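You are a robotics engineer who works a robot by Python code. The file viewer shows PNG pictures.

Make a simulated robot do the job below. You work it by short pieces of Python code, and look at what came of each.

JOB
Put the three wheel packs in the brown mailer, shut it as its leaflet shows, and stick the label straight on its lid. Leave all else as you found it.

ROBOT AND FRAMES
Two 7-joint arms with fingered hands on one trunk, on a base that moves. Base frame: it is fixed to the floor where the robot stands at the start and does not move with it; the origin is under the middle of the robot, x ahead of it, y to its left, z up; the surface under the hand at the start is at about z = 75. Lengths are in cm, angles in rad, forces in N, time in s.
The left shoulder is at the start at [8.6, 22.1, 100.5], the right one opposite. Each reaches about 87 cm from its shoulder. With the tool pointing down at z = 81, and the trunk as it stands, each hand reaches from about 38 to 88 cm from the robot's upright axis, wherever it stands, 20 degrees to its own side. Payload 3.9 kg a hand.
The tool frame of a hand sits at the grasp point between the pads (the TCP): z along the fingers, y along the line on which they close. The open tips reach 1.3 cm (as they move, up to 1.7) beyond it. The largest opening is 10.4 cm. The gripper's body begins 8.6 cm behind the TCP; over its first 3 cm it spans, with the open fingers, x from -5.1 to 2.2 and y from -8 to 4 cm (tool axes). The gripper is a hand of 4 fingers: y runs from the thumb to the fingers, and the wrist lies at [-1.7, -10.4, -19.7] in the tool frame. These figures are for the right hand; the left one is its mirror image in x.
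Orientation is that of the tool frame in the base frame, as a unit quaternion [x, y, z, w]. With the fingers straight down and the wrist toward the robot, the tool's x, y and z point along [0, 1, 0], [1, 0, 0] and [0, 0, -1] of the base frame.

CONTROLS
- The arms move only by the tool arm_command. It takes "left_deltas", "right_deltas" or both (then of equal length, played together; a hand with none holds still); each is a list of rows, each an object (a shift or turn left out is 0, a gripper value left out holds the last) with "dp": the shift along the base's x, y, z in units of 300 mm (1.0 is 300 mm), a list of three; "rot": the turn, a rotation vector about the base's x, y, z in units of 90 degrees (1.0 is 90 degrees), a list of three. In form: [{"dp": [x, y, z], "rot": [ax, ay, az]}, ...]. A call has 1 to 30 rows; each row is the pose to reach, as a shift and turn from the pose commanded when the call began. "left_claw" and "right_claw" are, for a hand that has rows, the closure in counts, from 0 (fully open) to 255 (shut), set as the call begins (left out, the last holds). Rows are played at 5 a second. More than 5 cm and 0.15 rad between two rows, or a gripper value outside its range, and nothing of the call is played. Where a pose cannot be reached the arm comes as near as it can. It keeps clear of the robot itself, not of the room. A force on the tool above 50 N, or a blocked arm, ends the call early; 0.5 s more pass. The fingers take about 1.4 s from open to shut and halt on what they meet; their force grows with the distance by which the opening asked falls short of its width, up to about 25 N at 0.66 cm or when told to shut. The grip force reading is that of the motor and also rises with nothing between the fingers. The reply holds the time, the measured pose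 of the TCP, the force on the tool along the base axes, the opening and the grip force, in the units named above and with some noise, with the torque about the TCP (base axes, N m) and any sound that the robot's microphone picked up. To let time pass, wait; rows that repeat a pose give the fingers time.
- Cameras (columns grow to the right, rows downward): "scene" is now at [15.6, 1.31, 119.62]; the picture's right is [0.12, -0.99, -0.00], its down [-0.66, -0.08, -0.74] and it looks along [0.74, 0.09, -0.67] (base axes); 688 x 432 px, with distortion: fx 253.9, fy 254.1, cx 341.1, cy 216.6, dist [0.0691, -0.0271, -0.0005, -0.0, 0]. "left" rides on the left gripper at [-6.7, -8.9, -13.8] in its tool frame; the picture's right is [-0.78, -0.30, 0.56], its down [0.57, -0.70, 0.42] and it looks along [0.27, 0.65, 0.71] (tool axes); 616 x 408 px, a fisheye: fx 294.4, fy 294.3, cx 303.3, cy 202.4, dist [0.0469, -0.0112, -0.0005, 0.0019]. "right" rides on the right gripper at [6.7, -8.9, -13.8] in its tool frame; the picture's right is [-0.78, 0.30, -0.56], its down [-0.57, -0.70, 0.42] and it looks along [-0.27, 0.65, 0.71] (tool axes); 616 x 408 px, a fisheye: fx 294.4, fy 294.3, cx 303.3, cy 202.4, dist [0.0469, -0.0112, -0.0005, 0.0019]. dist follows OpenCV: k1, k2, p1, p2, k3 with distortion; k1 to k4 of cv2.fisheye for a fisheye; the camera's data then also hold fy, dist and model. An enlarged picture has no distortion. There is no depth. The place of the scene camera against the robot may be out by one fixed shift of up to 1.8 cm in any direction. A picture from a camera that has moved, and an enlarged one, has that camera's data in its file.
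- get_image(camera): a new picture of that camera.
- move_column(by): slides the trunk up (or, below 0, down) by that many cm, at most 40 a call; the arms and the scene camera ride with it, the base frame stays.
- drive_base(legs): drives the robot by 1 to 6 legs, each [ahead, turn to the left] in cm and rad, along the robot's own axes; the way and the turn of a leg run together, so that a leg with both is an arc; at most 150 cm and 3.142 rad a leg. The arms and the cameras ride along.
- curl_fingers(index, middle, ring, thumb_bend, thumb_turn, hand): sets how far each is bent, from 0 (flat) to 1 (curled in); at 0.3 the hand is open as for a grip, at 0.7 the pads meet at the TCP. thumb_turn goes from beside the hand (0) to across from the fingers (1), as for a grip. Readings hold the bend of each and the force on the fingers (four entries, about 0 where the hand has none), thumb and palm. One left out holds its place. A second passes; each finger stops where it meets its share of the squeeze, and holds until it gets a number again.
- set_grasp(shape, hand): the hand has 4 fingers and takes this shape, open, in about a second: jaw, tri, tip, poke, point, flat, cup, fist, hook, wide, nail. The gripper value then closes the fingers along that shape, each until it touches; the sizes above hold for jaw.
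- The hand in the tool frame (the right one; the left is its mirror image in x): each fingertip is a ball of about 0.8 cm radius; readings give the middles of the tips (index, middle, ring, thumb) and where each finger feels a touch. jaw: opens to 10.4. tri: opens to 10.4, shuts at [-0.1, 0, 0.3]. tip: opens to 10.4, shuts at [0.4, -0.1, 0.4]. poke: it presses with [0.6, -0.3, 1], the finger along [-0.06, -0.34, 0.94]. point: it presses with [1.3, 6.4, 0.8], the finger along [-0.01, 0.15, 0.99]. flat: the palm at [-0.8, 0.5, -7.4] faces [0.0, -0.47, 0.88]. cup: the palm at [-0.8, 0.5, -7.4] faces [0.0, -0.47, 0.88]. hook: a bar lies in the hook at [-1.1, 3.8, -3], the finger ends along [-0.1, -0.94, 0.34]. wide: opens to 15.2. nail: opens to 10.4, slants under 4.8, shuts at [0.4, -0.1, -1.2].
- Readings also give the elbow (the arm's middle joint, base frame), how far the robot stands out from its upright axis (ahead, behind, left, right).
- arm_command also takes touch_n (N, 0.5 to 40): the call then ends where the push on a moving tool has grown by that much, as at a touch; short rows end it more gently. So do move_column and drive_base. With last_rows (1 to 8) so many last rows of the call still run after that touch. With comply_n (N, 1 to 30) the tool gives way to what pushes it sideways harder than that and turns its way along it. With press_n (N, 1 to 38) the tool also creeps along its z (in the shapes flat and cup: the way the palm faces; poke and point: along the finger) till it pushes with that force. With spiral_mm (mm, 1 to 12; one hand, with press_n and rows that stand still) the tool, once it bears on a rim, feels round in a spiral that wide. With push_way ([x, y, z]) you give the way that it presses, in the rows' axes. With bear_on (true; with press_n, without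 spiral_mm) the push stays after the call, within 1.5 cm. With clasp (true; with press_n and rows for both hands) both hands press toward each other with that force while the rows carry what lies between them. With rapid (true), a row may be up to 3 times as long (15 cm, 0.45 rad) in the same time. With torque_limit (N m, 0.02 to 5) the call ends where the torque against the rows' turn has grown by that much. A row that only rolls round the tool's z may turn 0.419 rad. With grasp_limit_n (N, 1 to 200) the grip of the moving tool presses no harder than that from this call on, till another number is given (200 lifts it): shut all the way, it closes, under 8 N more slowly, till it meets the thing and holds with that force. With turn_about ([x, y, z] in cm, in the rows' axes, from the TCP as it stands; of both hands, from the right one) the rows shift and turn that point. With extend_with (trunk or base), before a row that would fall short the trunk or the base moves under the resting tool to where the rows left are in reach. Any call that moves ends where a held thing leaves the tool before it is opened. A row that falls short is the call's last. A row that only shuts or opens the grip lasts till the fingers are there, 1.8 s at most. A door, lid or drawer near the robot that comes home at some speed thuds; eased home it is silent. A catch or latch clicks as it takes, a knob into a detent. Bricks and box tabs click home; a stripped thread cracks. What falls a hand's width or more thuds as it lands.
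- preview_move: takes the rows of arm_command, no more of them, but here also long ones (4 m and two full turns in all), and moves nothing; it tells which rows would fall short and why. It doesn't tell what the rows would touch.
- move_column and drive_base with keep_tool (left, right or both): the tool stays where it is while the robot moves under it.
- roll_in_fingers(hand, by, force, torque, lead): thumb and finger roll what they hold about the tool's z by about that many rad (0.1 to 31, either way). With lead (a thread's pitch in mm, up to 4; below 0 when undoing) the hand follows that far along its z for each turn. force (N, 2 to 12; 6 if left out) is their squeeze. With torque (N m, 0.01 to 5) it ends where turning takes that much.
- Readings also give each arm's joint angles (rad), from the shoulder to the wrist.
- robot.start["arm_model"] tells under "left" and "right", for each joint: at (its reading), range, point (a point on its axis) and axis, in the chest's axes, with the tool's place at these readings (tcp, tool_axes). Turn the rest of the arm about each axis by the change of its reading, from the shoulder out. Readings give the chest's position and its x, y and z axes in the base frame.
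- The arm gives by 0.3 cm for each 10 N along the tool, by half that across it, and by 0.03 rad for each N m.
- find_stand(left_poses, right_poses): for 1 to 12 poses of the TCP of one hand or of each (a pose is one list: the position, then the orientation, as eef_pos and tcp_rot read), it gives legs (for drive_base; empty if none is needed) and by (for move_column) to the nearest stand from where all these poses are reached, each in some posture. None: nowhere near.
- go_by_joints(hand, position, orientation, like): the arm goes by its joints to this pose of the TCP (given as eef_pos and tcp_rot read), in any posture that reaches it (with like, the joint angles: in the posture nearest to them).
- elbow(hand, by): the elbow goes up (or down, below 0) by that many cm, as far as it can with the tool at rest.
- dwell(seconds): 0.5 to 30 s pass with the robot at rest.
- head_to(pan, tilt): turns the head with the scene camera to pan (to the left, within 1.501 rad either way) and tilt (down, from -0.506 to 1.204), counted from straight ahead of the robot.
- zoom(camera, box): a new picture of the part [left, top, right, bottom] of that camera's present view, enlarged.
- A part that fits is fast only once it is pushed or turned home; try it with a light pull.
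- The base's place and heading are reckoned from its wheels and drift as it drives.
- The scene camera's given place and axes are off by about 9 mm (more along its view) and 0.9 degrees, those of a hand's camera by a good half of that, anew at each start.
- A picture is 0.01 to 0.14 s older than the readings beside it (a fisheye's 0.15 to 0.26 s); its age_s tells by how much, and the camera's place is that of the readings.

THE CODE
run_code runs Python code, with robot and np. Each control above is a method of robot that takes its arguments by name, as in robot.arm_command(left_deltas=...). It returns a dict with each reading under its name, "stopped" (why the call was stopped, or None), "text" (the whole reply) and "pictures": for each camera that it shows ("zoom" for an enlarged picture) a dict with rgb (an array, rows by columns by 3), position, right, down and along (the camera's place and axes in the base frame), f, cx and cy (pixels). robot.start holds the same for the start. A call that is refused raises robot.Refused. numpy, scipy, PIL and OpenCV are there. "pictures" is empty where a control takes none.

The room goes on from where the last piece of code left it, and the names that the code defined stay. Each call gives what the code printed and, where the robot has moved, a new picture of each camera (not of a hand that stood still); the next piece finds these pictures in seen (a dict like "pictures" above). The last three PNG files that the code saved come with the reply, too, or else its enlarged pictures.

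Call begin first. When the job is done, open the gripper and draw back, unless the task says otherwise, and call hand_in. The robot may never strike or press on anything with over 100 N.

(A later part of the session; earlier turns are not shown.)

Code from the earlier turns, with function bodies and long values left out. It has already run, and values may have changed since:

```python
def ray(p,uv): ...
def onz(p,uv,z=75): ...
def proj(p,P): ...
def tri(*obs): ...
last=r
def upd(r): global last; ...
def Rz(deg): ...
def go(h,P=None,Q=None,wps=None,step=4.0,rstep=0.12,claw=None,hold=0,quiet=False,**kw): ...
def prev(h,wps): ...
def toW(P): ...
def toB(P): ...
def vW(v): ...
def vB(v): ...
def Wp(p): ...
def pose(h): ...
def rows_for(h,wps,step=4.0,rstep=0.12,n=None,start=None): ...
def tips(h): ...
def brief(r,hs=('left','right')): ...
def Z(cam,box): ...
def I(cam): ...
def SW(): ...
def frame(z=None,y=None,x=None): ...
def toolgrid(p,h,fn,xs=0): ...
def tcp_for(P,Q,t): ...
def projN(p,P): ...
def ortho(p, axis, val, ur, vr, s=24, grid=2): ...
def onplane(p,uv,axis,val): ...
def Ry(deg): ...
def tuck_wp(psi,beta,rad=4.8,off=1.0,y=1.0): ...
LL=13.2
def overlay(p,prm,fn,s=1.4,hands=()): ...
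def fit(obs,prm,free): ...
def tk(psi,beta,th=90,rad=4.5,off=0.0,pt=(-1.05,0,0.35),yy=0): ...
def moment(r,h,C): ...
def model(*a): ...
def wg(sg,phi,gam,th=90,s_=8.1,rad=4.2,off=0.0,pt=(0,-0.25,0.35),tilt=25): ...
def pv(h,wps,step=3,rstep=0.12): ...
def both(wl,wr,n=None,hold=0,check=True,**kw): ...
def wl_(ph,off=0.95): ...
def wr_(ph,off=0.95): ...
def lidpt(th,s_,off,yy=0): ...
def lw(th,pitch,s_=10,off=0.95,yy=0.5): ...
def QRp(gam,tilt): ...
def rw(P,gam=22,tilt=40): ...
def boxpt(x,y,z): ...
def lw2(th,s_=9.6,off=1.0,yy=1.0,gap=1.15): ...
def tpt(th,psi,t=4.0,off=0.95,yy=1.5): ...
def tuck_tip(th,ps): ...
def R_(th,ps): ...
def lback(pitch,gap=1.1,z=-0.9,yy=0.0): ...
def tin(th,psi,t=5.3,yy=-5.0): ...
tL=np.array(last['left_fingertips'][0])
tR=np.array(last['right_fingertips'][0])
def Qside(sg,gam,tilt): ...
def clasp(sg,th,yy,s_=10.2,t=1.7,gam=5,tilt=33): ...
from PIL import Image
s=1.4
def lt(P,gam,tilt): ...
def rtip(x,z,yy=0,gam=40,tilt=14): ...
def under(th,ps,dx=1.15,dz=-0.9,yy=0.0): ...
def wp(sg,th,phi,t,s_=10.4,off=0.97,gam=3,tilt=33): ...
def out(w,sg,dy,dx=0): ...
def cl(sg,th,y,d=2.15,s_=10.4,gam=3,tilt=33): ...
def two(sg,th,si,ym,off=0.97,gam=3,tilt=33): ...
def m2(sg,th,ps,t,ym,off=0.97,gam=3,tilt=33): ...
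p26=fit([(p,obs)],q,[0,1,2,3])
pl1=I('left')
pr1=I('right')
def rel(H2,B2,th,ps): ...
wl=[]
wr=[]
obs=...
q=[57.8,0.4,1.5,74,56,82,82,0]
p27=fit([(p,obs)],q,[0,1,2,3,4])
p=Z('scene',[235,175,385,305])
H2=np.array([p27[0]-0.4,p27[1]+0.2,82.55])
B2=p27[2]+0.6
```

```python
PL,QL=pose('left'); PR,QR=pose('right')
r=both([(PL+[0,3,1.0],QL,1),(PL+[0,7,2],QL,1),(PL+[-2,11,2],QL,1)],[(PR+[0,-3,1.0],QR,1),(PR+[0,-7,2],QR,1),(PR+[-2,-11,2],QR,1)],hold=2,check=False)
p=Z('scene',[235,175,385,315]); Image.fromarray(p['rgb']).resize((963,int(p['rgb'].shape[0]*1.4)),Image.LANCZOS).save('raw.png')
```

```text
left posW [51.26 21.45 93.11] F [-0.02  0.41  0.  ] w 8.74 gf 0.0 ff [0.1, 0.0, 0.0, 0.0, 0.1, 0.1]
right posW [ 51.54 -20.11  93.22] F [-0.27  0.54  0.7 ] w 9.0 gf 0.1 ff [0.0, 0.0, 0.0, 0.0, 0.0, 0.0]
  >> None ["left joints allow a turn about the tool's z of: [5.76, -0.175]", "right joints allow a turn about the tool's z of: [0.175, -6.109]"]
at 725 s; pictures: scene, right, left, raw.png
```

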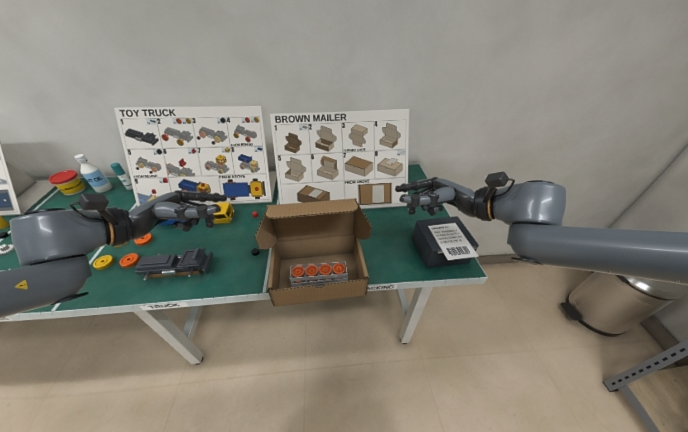

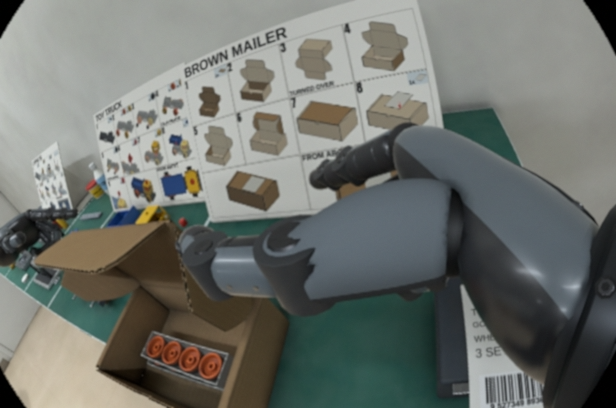

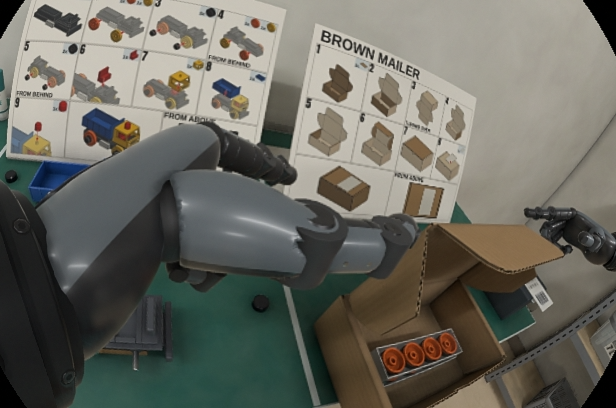

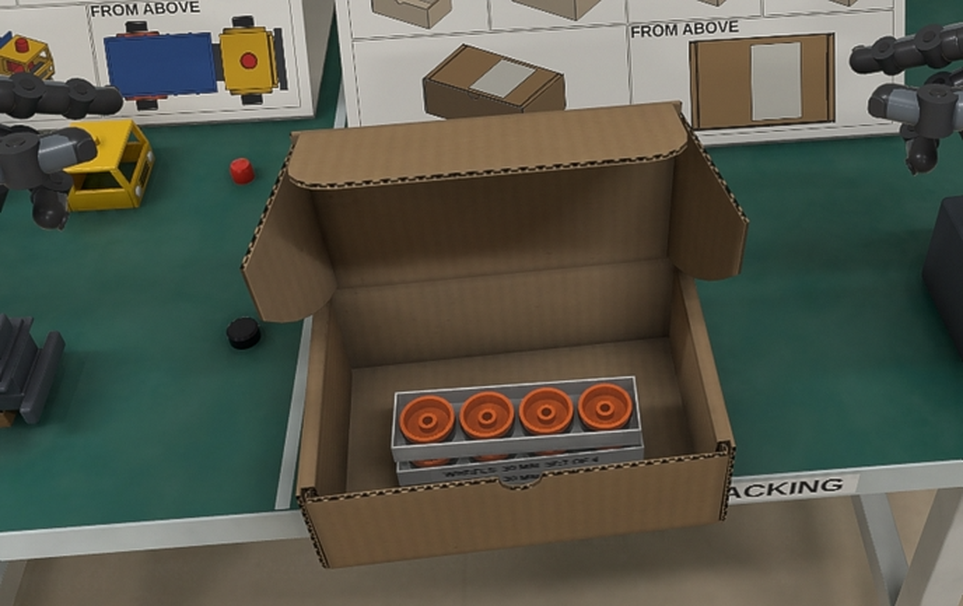

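```python
obs={'FLt':(299/s,501/s),'FRt':(735/s,449/s),'FLb':(326/s,569/s),'FRb':(727/s,519/s),'CL':(291/s,133/s),'CR':(680/s,100/s),'WL':(241/s,267/s),'WR':(749/s,223/s),'EL':(330/s,188/s),'ER':(652/s,159/s)}
p28=fit([(p,obs)],[55,0.4,2,80,58,66,66,0],[0,1,2,3,4,5,6]); Hh=np.array([p28[0]-0.4,p28[1]+0.2,82.55]); BY=p28[2]+0.6
overlay(p,p28,'m1.png')
r=upd(robot.set_grasp(shape='point',hand='left')); r=upd(robot.set_grasp(shape='point',hand='right'))
def fp(sg,x,y,z,gam=12,tilt=33):
    Q=Rz(BY)*Qside(sg,gam,tilt); return (tcp_for(boxpt(x,sg*y,z),Q,tL if sg>0 else tR),Q)
ws={sg:[fp(sg,-10,19,9),fp(sg,-16,16,3),fp(sg,-16,8.5,-1.5)] for sg in (1,-1)}
print(ws[1][-1][0],ws[-1][-1][0])
pv('left',ws[1]); pv('right',ws[-1])
```

```text
fit [54.41, 0.69, 1.9, 84.23, 66.98, 64.87, 65.86, 0] rms 0.15
[31.36  7.79 79.92] [32.1  -7.92 79.92]
12 every row is in reach
11 every row is in reach
at 727 s; pictures: scene, right, left, m1.png
```

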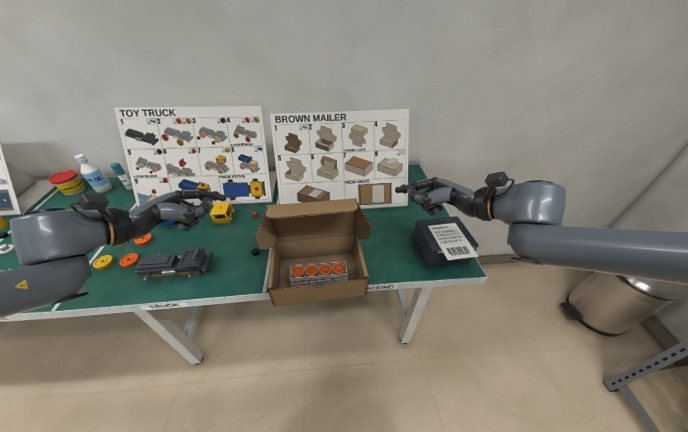

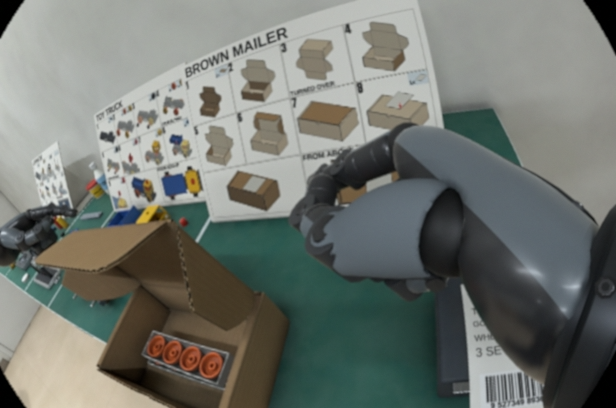

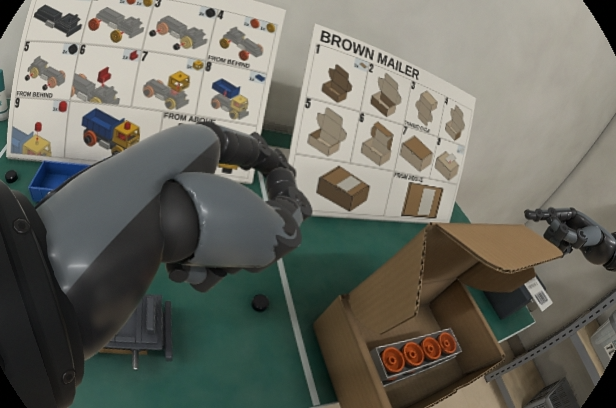

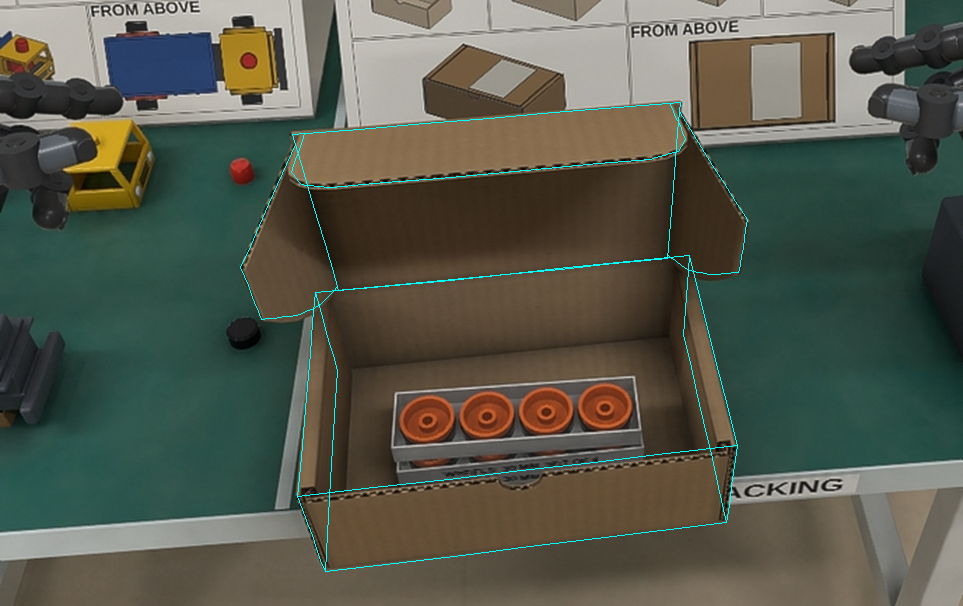

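```python
r=both(ws[1],ws[-1],hold=1)
H0=Hh.copy(); B0=BY; H1=np.array([62.2,0.9,82.55]); wl=[];wr=[]
wl.append((*fp(1,-14.3,8.5,-1.5),2)); wr.append((*fp(-1,-14.3,8.5,-1.5),2))
for k in range(1,5):
    Hh=H0+(H1-H0)*k/4; BY=B0*(1-k/4)
    wl.append((*fp(1,-14.3,8.5,-1.5),4)); wr.append((*fp(-1,-14.3,8.5,-1.5),4))
r=both(wl,wr,hold=1,touch_n=6)
p=Z('scene',[235,165,385,295]); q=list(p28); q[:3]=[62.6,0.7,-0.6]; overlay(p,q,'m1.png',hands=['left','right'])
```

```text
left posW [31.38  7.85 80.08] F [ 0.66 -0.11 -0.6 ] w 9.6 gf 0.1 ff [0.0, 0.0, 0.0, 0.0, 0.1, 0.0]
right posW [31.96 -7.72 79.88] F [ 0.34 -0.42 -0.9 ] w 0.02 gf 0.0 ff [0.1, 0.1, 0.0, 0.1, 0.0, 0.0]
  >> None ["left joints allow a turn about the tool's z of: [5.934, -0.349]", "right joints allow a turn about the tool's z of: [0.349, -6.283]"]
left posW [41.69  8.71 79.91] F [-0.4   0.61 -0.5 ] w 0.0 gf 0.1 ff [0.4, 0.1, 0.1, 0.0, 0.1, 0.0]
right posW [41.58 -6.94 80.04] F [ 0.06 -0.19  0.1 ] w 0.02 gf 0.1 ff [0.0, 0.0, 0.1, 0.0, 0.0, 0.0]
  >> None ["left joints allow a turn about the tool's z of: [6.283, -2.094]", "right joints allow a turn about the tool's z of: [2.094, -6.283]"]
at 735 s; pictures: scene, right, left, m1.png
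```

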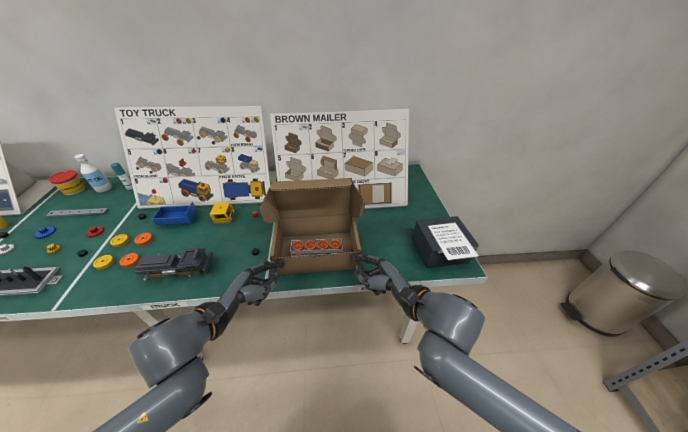

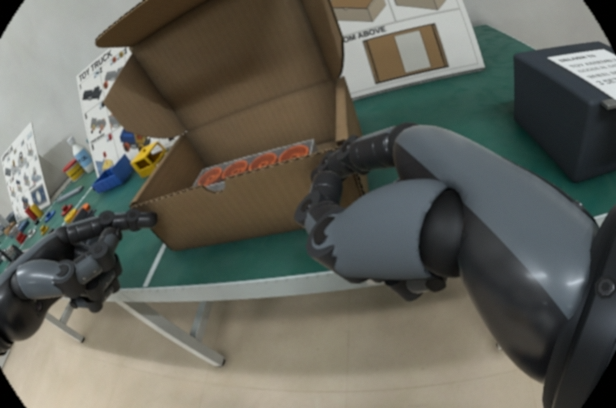

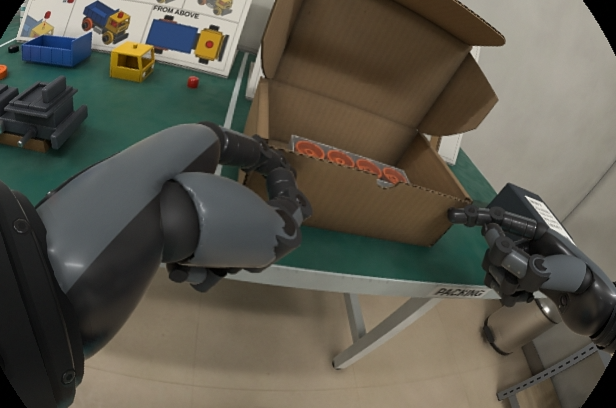

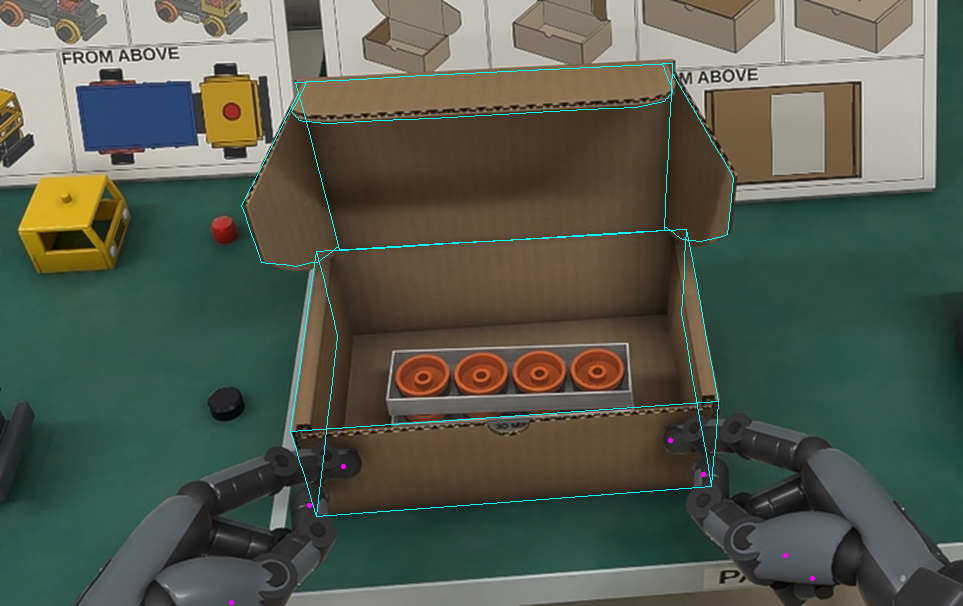

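```python
p29=[62.6,0.7,-0.6,85,65.5,65,65,0]; Hh=np.array([62.2,0.9,82.55]); BY=0.0; TH=85
PL,QL=pose('left'); PR,QR=pose('right')
r=both([(PL+[-2,1,0],QL,1),(PL+[-2,6,9],QL,3)],[(PR+[-2,-1,0],QR,1),(PR+[-2,-6,9],QR,3)])
r=upd(robot.set_grasp(shape='tri',hand='left')); r=upd(robot.set_grasp(shape='tri',hand='right'))
r=both([wg(1,65,50,TH,8.3,11.0,tilt=32)],[wg(-1,65,50,TH,8.3,11.0,tilt=32)],hold=4,left_claw=155,right_claw=155,grasp_limit_n=10)
pr1=I('right'); overlay(pr1,p29,'m2.png',hands=['right'])
pl1=I('left'); overlay(pl1,p29,'m3.png',hands=['left'])
p=Z('scene',[225,150,395,290]); overlay(p,p29,'m1.png',hands=['left','right'])
```

```text
left posW [39.64 14.5  88.95] F [-0.09  0.29 -0.7 ] w 0.0 gf 0.1 ff [0.0, 0.0, 0.1, 0.1, 0.0, 0.0]
right posW [ 39.67 -13.03  89.09] F [-0.29 -0.09 -0.3 ] w 0.02 gf 0.1 ff [0.0, 0.0, 0.0, 0.0, 0.1, 0.0]
  >> None ["left joints allow a turn about the tool's z of: [6.283, -0.349]", "right joints allow a turn about the tool's z of: [0.175, -6.283]"]
left posW [51.4  15.92 90.28] F [ 0.33 -0.74 -0.1 ] w 4.12 gf 0.1 ff [0.0, 0.1, 0.0, 0.1, 0.1, 0.0]
right posW [ 51.42 -14.04  90.08] F [-0.03  1.46  0.2 ] w 4.14 gf 0.1 ff [0.0, 0.1, 0.0, 0.1, 0.0, 0.0]
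  >> None ["left joints allow a turn about the tool's z of: [6.109, -1.571]", "right joints allow a turn about the tool's z of: [1.222, -6.109]"]
at 741 s; pictures: scene, right, left, m2.png, m3.png, m1.png
```

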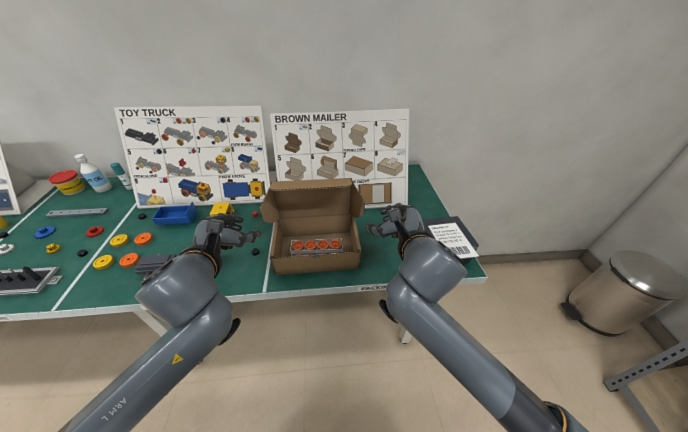

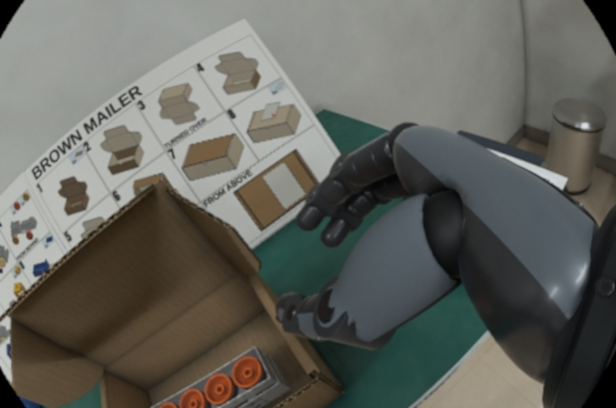

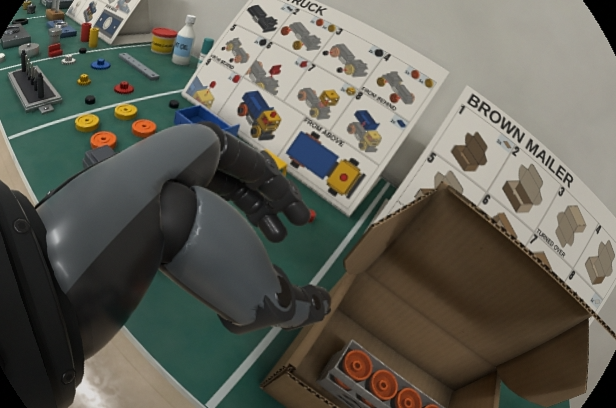

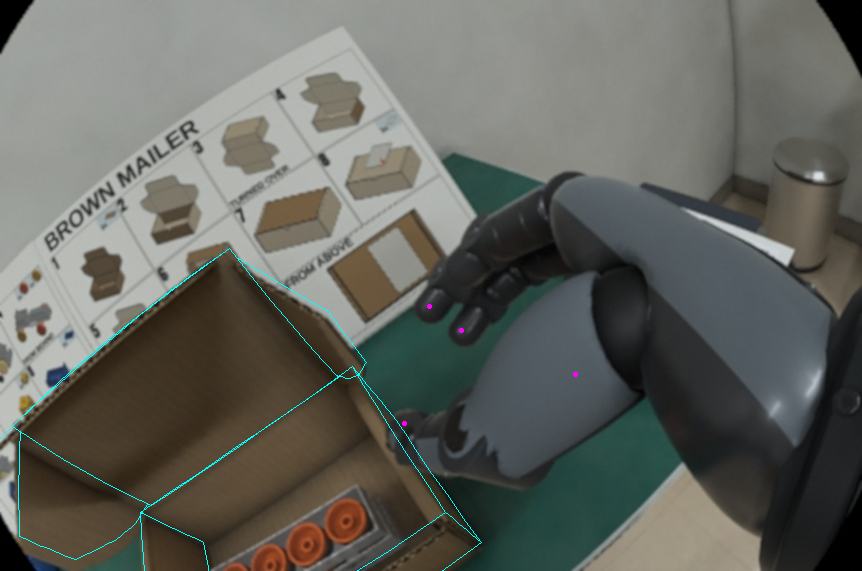

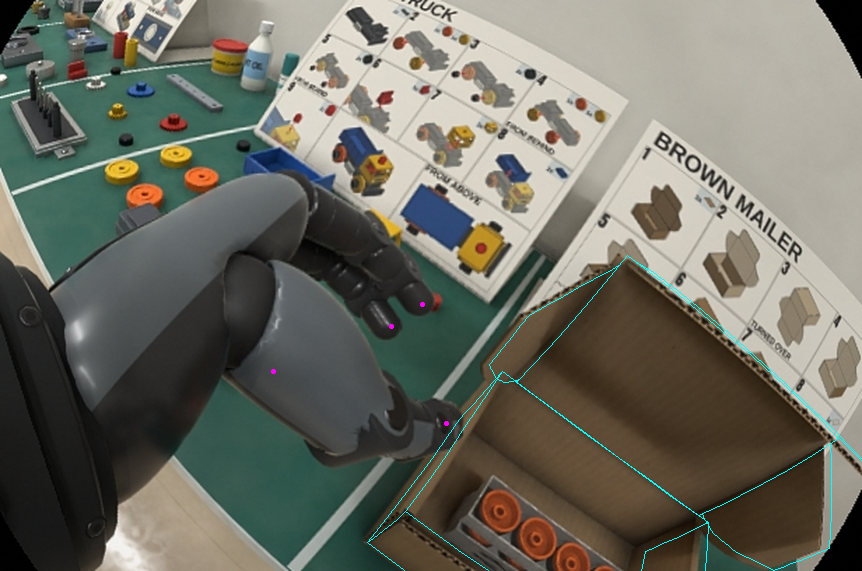

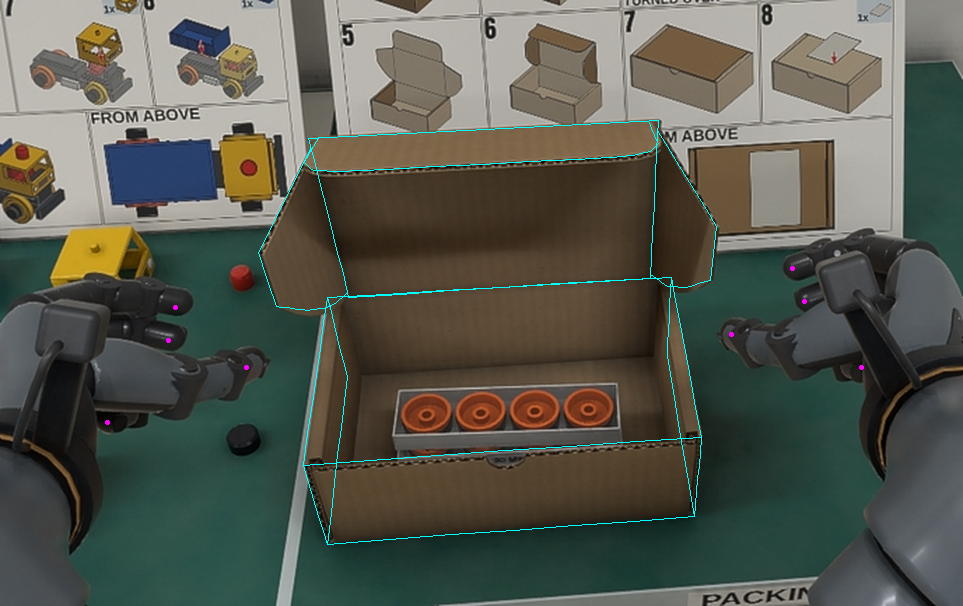

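```python
def W2(phi,gam,th,tilt,n,rad=4.1,s_=8.3):
    return (*wg(1,phi,gam,th,s_,rad,tilt=tilt),n),(*wg(-1,phi,gam,th,s_,rad,tilt=tilt),n)
def run2(seq,**kw):
    L=[W2(*a) for a in seq]; return both([l[0] for l in L],[l[1] for l in L],**kw)
r=run2([(65,50,TH,36,5)],hold=1)
r=run2([(65,50,TH,36,1)],hold=10,left_claw=255,right_claw=255,grasp_limit_n=10)
r=run2([(75,56,TH-1,36,2),(85,62,TH-4,35,2),(92,66,TH-8,33,2),(92,66,71,31,2),(92,66,66,29,2)],hold=2)
q=list(p29); q[3]=66; q[5]=q[6]=90
pr1=I('right'); overlay(pr1,q,'m2.png',hands=['right'])
pl1=I('left'); overlay(pl1,q,'m3.png',hands=['left'])
p=Z('scene',[235,165,385,295]); overlay(p,q,'m1.png',hands=['left','right'])
```

```text
left posW [57.74 12.75 90.69] F [-0.04  0.82 -0.4 ] w 4.06 gf 0.1 ff [0.0, 0.1, 0.0, 0.0, 0.1, 0.0]
right posW [ 57.72 -10.81  90.84] F [0.43 0.65 0.2 ] w 4.14 gf 0.0 ff [0.0, 0.0, 0.0, 0.1, 0.0, 0.1]
  >> None ["left joints allow a turn about the tool's z of: [6.283, -1.571]", "right joints allow a turn about the tool's z of: [1.396, -6.283]"]
left posW [57.7  12.58 90.54] F [0.57 1.22 0.4 ] w 0.01 gf 9.6 ff [5.9, 4.2, 0.1, 0.1, 9.2, 0.1]
right posW [ 57.73 -10.89  90.65] F [-0.72 -1.06  0.1 ] w 0.32 gf 10.1 ff [4.1, 4.9, 0.0, 0.0, 8.2, 0.0]
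  >> None ["left joints allow a turn about the tool's z of: [6.283, -1.571]", "right joints allow a turn about the tool's z of: [1.396, -6.283]"]
left posW [54.86 11.22 88.74] F [-0.16  3.93  0.8 ] w 0.0 gf 10.4 ff [9.5, 4.1, 0.0, 0.1, 9.8, 0.0]
right posW [54.8  -9.16 88.81] F [ 1.68 -3.77  3.3 ] w 0.16 gf 9.6 ff [8.1, 5.6, 0.1, 0.0, 9.6, 0.0]
  >> None ["left joints allow a turn about the tool's z of: [4.014, -1.396]", "right joints allow a turn about the tool's z of: [0.698, -4.189]"]
at 748 s; pictures: scene, right, left, m2.png, m3.png, m1.png
```

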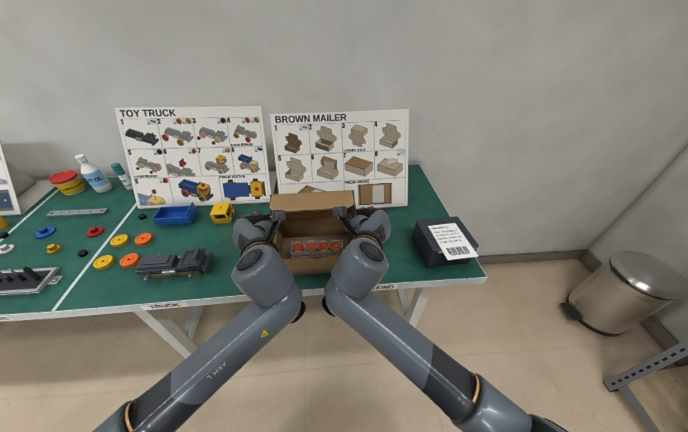

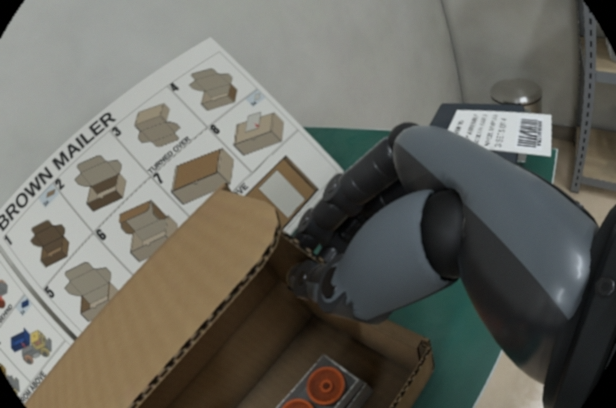

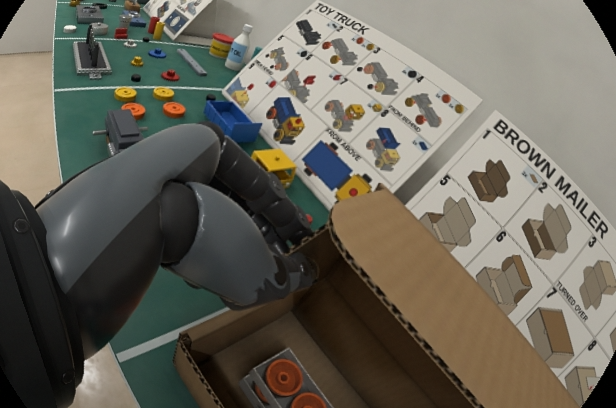

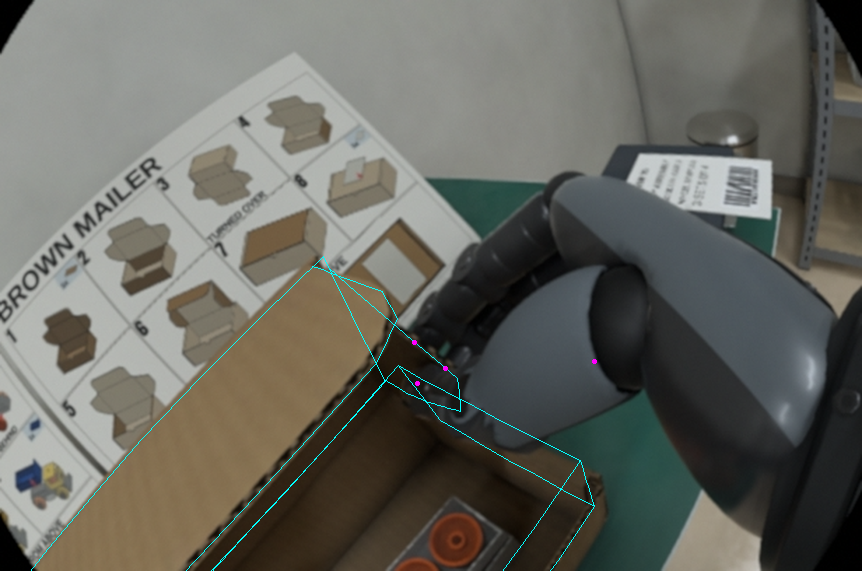

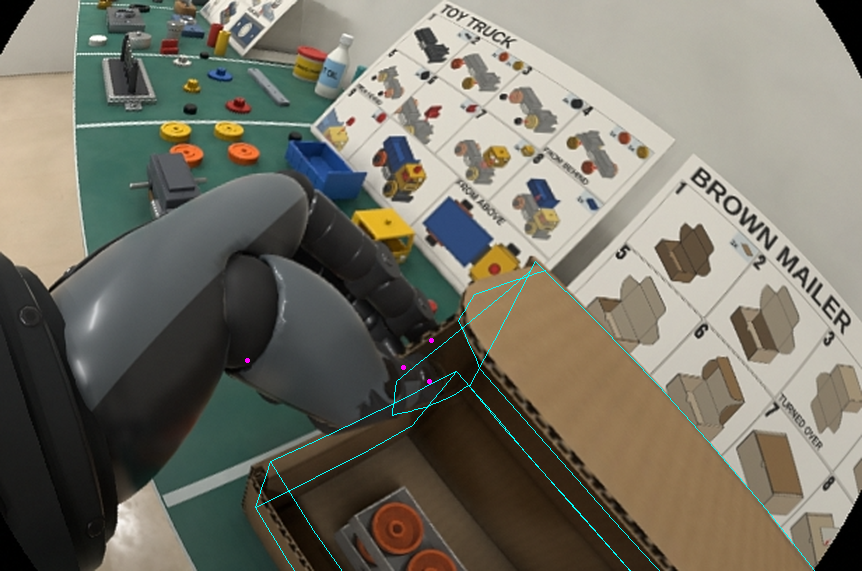

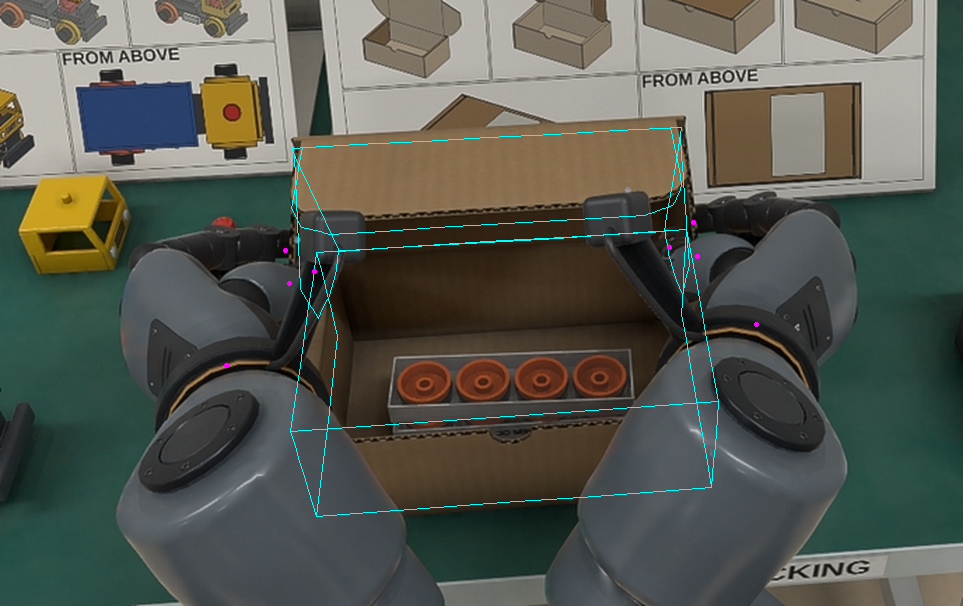

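```python
for h in ('left','right'): print(h,np.round(tips(h)-Hh,2).tolist())
z=Z('scene',[265,190,365,265]); q=[62.0,0.65,-0.6,70.5,65.5,90,90,0]; overlay(z,q,'m1.png',hands=['left','right'])
Image.fromarray(z['rgb']).resize((963,int(z['rgb'].shape[0]*1.4)),Image.LANCZOS).save('raw.png')
```

```text
left [[-6.41, 10.72, 6.67], [-7.24, 10.75, 5.07], [-14.08, 12.64, 6.61], [-7.53, 9.26, 6.11]]
right [[-6.43, -10.52, 6.7], [-7.37, -10.67, 5.09], [-14.04, -12.52, 6.75], [-7.65, -9.08, 6.18]]
at 748 s; pictures: m1.png, raw.png
```

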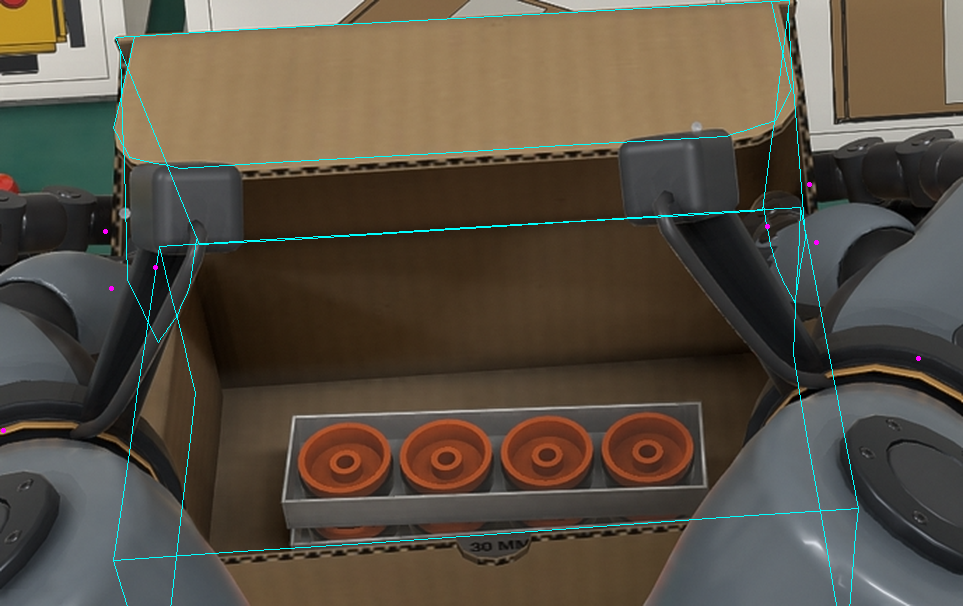

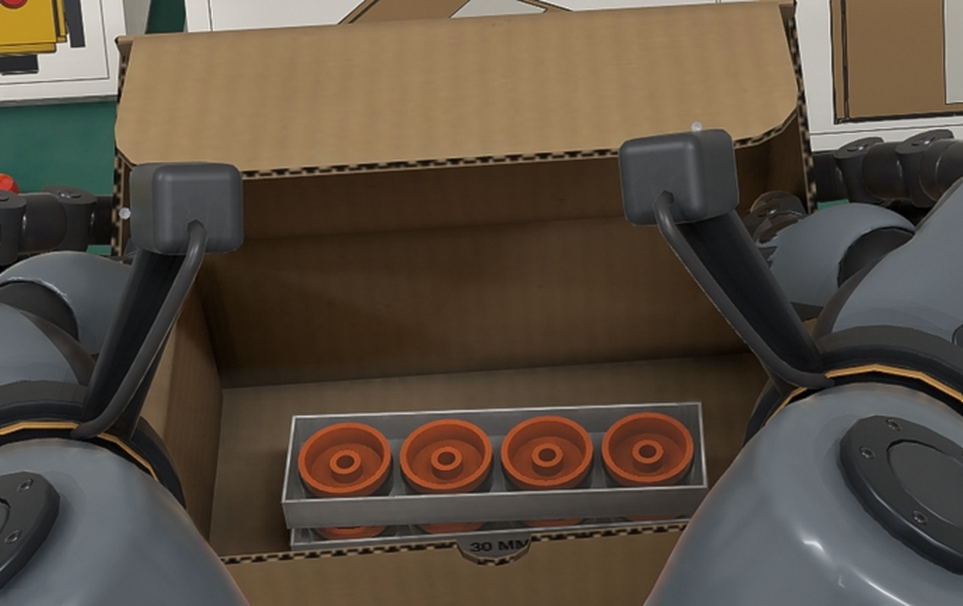

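```python
Hh=np.array([62.4,0.9,82.55])
r=run2([(97,67,66,29,2),(97,67,61,27,2),(97,67,56,25,2),(97,67,51,24,2),(97,67,46,23,2)],hold=2)
q=[62.0,0.65,-0.6,51,65.5,91,91,0]
pr1=I('right'); overlay(pr1,q,'m2.png',hands=['right'])
pl1=I('left'); overlay(pl1,q,'m3.png',hands=['left'])
p=Z('scene',[245,185,385,295]); overlay(p,q,'m1.png',hands=['left','right'])
for h in ('left','right'): print(h,np.round(tips(h)-Hh,2).tolist())
```

```text
left posW [53.43 10.45 86.02] F [-1.73  4.28  2.8 ] w 0.12 gf 9.8 ff [10.8, 4.8, 0.0, 0.0, 10.7, 0.0]
right posW [53.45 -8.91 85.94] F [-0.62 -4.48  3.5 ] w 0.21 gf 10.1 ff [9.9, 5.3, 0.0, 0.0, 10.5, 0.0]
  >> None ["left joints allow a turn about the tool's z of: [4.363, -1.396]", "right joints allow a turn about the tool's z of: [0.873, -4.363]"]
left [[-8.04, 9.95, 4.03], [-8.77, 10.12, 2.3], [-15.59, 11.96, 3.16], [-9.14, 8.58, 3.57]]
right [[-8.04, -10.31, 3.9], [-8.7, -10.36, 2.16], [-15.66, -12.13, 3.15], [-9.17, -8.82, 3.32]]
at 751 s; pictures: scene, right, left, m2.png, m3.png, m1.png
```

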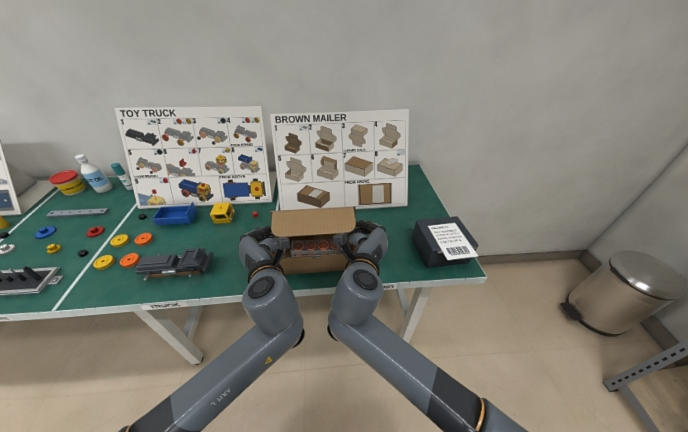

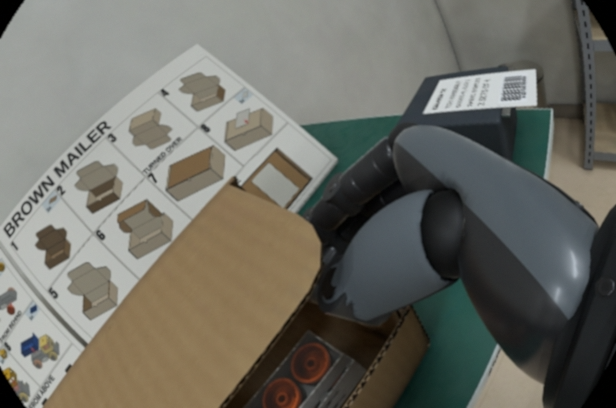

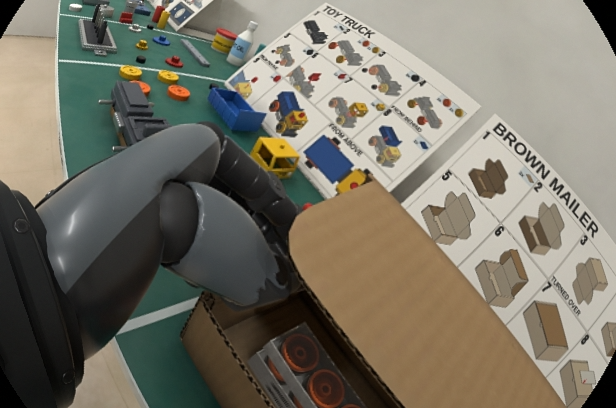

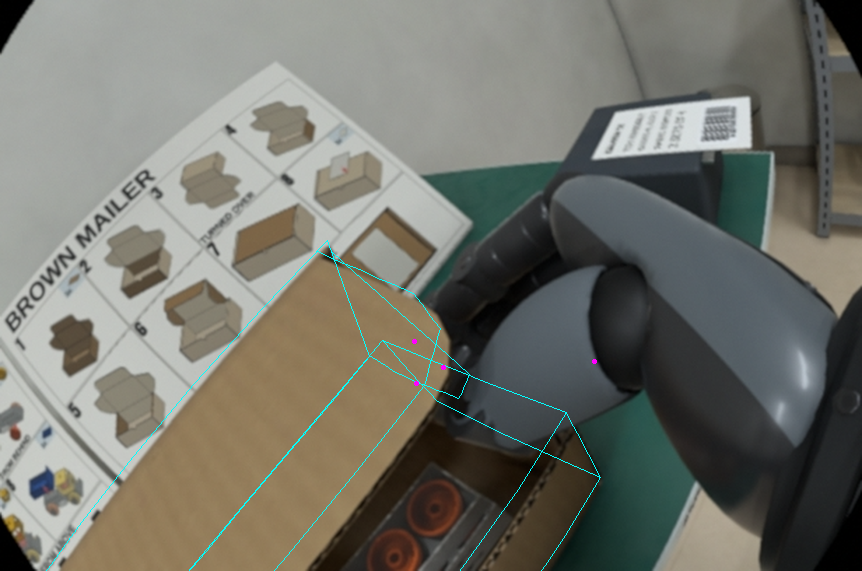

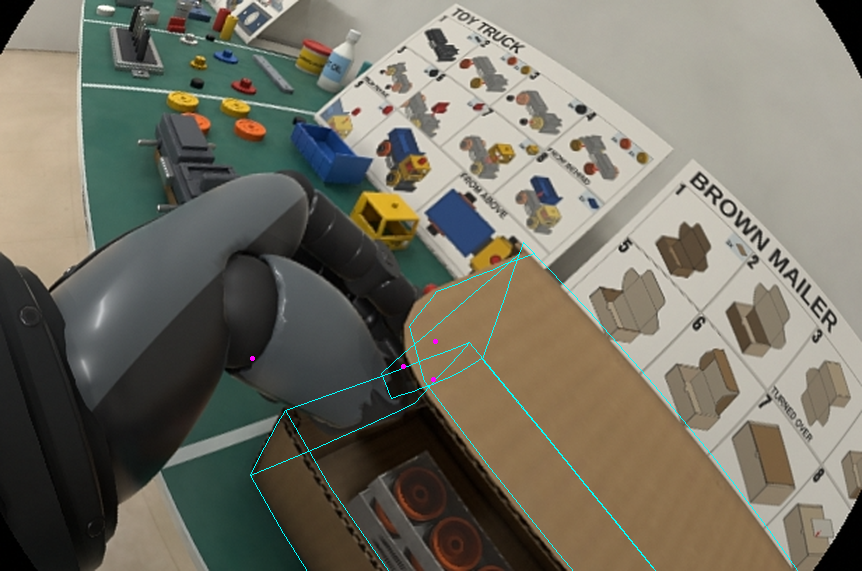

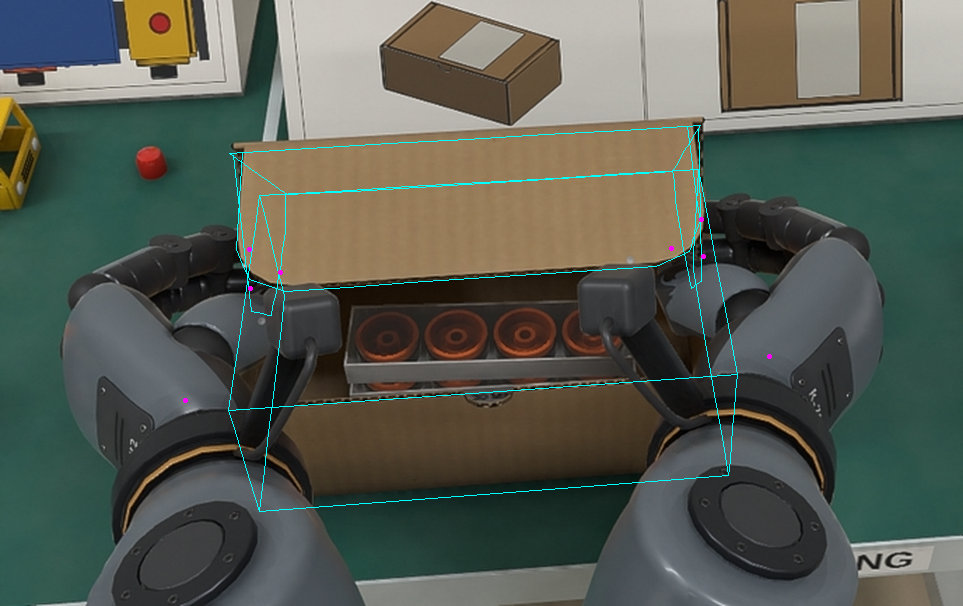

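```python
r=run2([(96,67,43,22,2),(95,67,39.5,22,2)],hold=2)
p=Z('scene',[245,185,385,295]); q=[62.7,0.65,-0.6,44,65.5,91,91,0]; overlay(p,q,'m1.png',hands=['left','right'])
for h in ('left','right'): print(h,np.round(tips(h)-Hh,2).tolist())
PL,QL=pose('left')
r=go('left',wps=[(PL+[0,0.3,0.2],QL,2)],claw=190,hold=6)
brief(r,('right',))
pl1=I('left'); overlay(pl1,q,'m3.png',hands=['left'])
```

```text
left posW [53.31 10.5  84.86] F [-1.18  3.51  2.7 ] w 0.01 gf 9.9 ff [10.2, 3.9, 0.1, 0.0, 10.2, 0.1]
right posW [53.18 -8.81 84.77] F [-0.7  -3.87  2.8 ] w 0.21 gf 10.1 ff [9.5, 5.0, 0.0, 0.0, 10.7, 0.1]
  >> None ["left joints allow a turn about the tool's z of: [4.363, -1.396]", "right joints allow a turn about the tool's z of: [1.047, -4.363]"]
left [[-8.15, 10.1, 2.73], [-8.87, 10.16, 1.14], [-15.69, 12.05, 1.92], [-9.22, 8.58, 2.23]]
right [[-8.32, -10.21, 2.74], [-8.95, -10.25, 0.99], [-15.91, -12.07, 1.89], [-9.45, -8.72, 2.16]]
left posW [53.24 10.63 84.88] F [-0.61  0.96 -0.3 ] w 2.87 gf 0.0 ff [0.0, 0.0, 0.1, 0.0, 0.8, 0.0]
  >> None ["left joints allow a turn about the tool's z of: [4.363, -1.396]"]
right posW [53.27 -8.6  84.69] F [ 0.38 -2.6   3.1 ] w 0.15 gf 10.1 ff [5.2, 5.4, 0.0, 0.1, 9.0, 0.0]
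  >> None ["left joints allow a turn about the tool's z of: [4.363, -1.396]"]
at 754 s; pictures: scene, right, left, m1.png, m3.png
```

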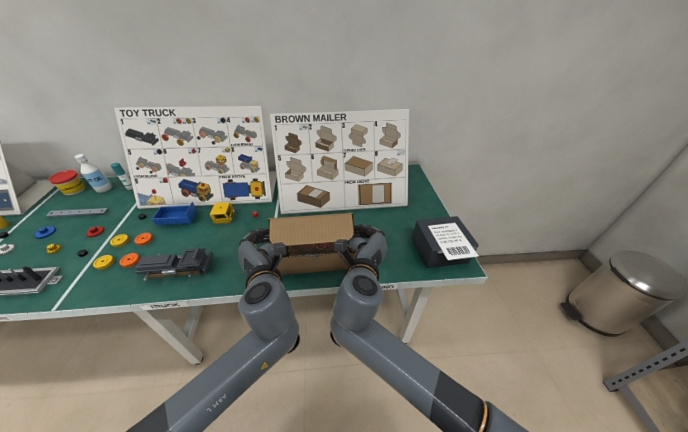

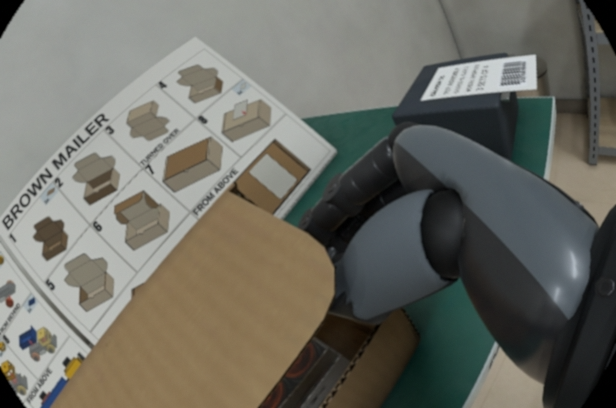

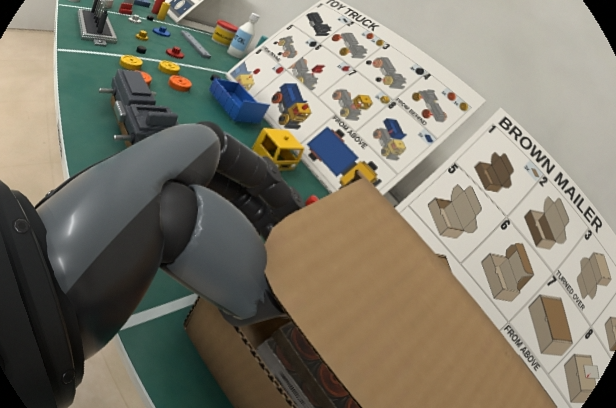

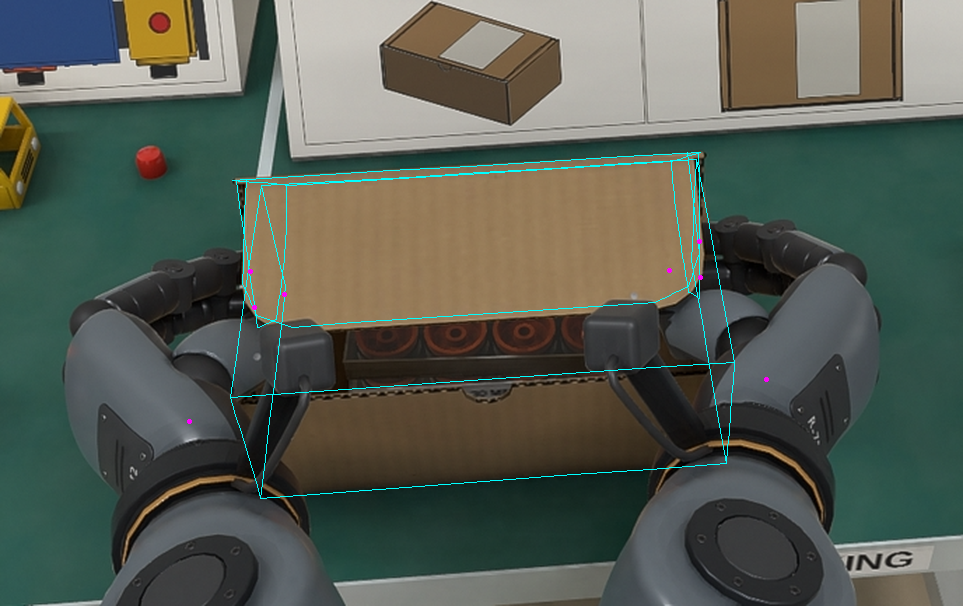

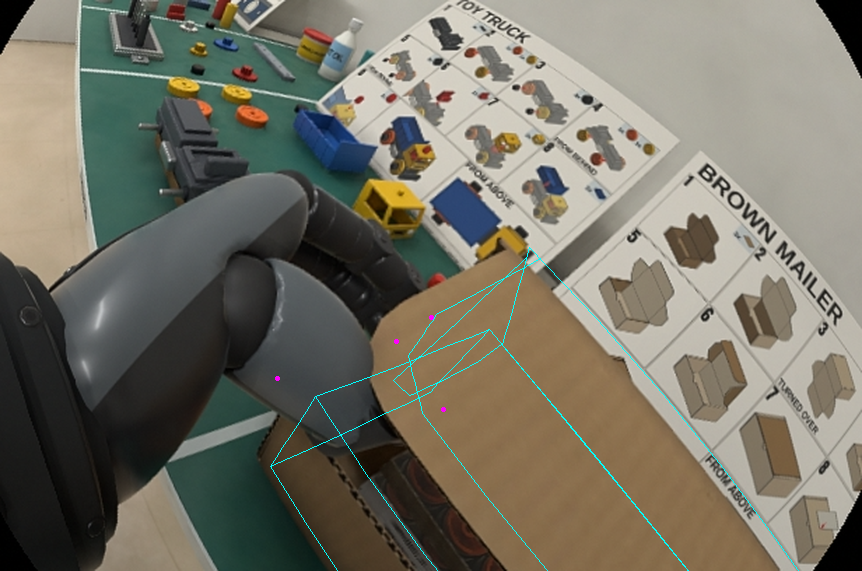

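```python
PL,QL=pose('left')
w=[(PL+[-3,0.5,0.3],QL,3),(PL+[-8,2.5,1.0],QL,3),(PL+[-10,12,6],QL,4)]
if pv('left',w): r=go('left',wps=w,hold=1)
brief(r,('right',))
p=Z('scene',[245,185,385,295]); q=[62.3,0.8,2.5,44,65.5,91,91,0]; overlay(p,q,'m1.png',hands=['right'])
zl=Z('left',[250,120,560,400]); Image.fromarray(zl['rgb']).save('zl.png')
```

```text
10 every row is in reach
left posW [43.31 22.65 90.66] F [ 1.2  -0.16  0.3 ] w 2.54 gf 0.0 ff [0.1, 0.0, 0.1, 0.1, 0.1, 0.0]
  >> None ["left joints allow a turn about the tool's z of: [2.967, -1.571]"]
right posW [53.27 -8.58 84.6 ] F [-1.58  0.04  2.7 ] w 0.09 gf 10.2 ff [4.3, 4.6, 0.1, 0.0, 8.8, 0.0]
  >> None ["left joints allow a turn about the tool's z of: [2.967, -1.571]"]
at 756 s; pictures: scene, left, m1.png, zl.png
```

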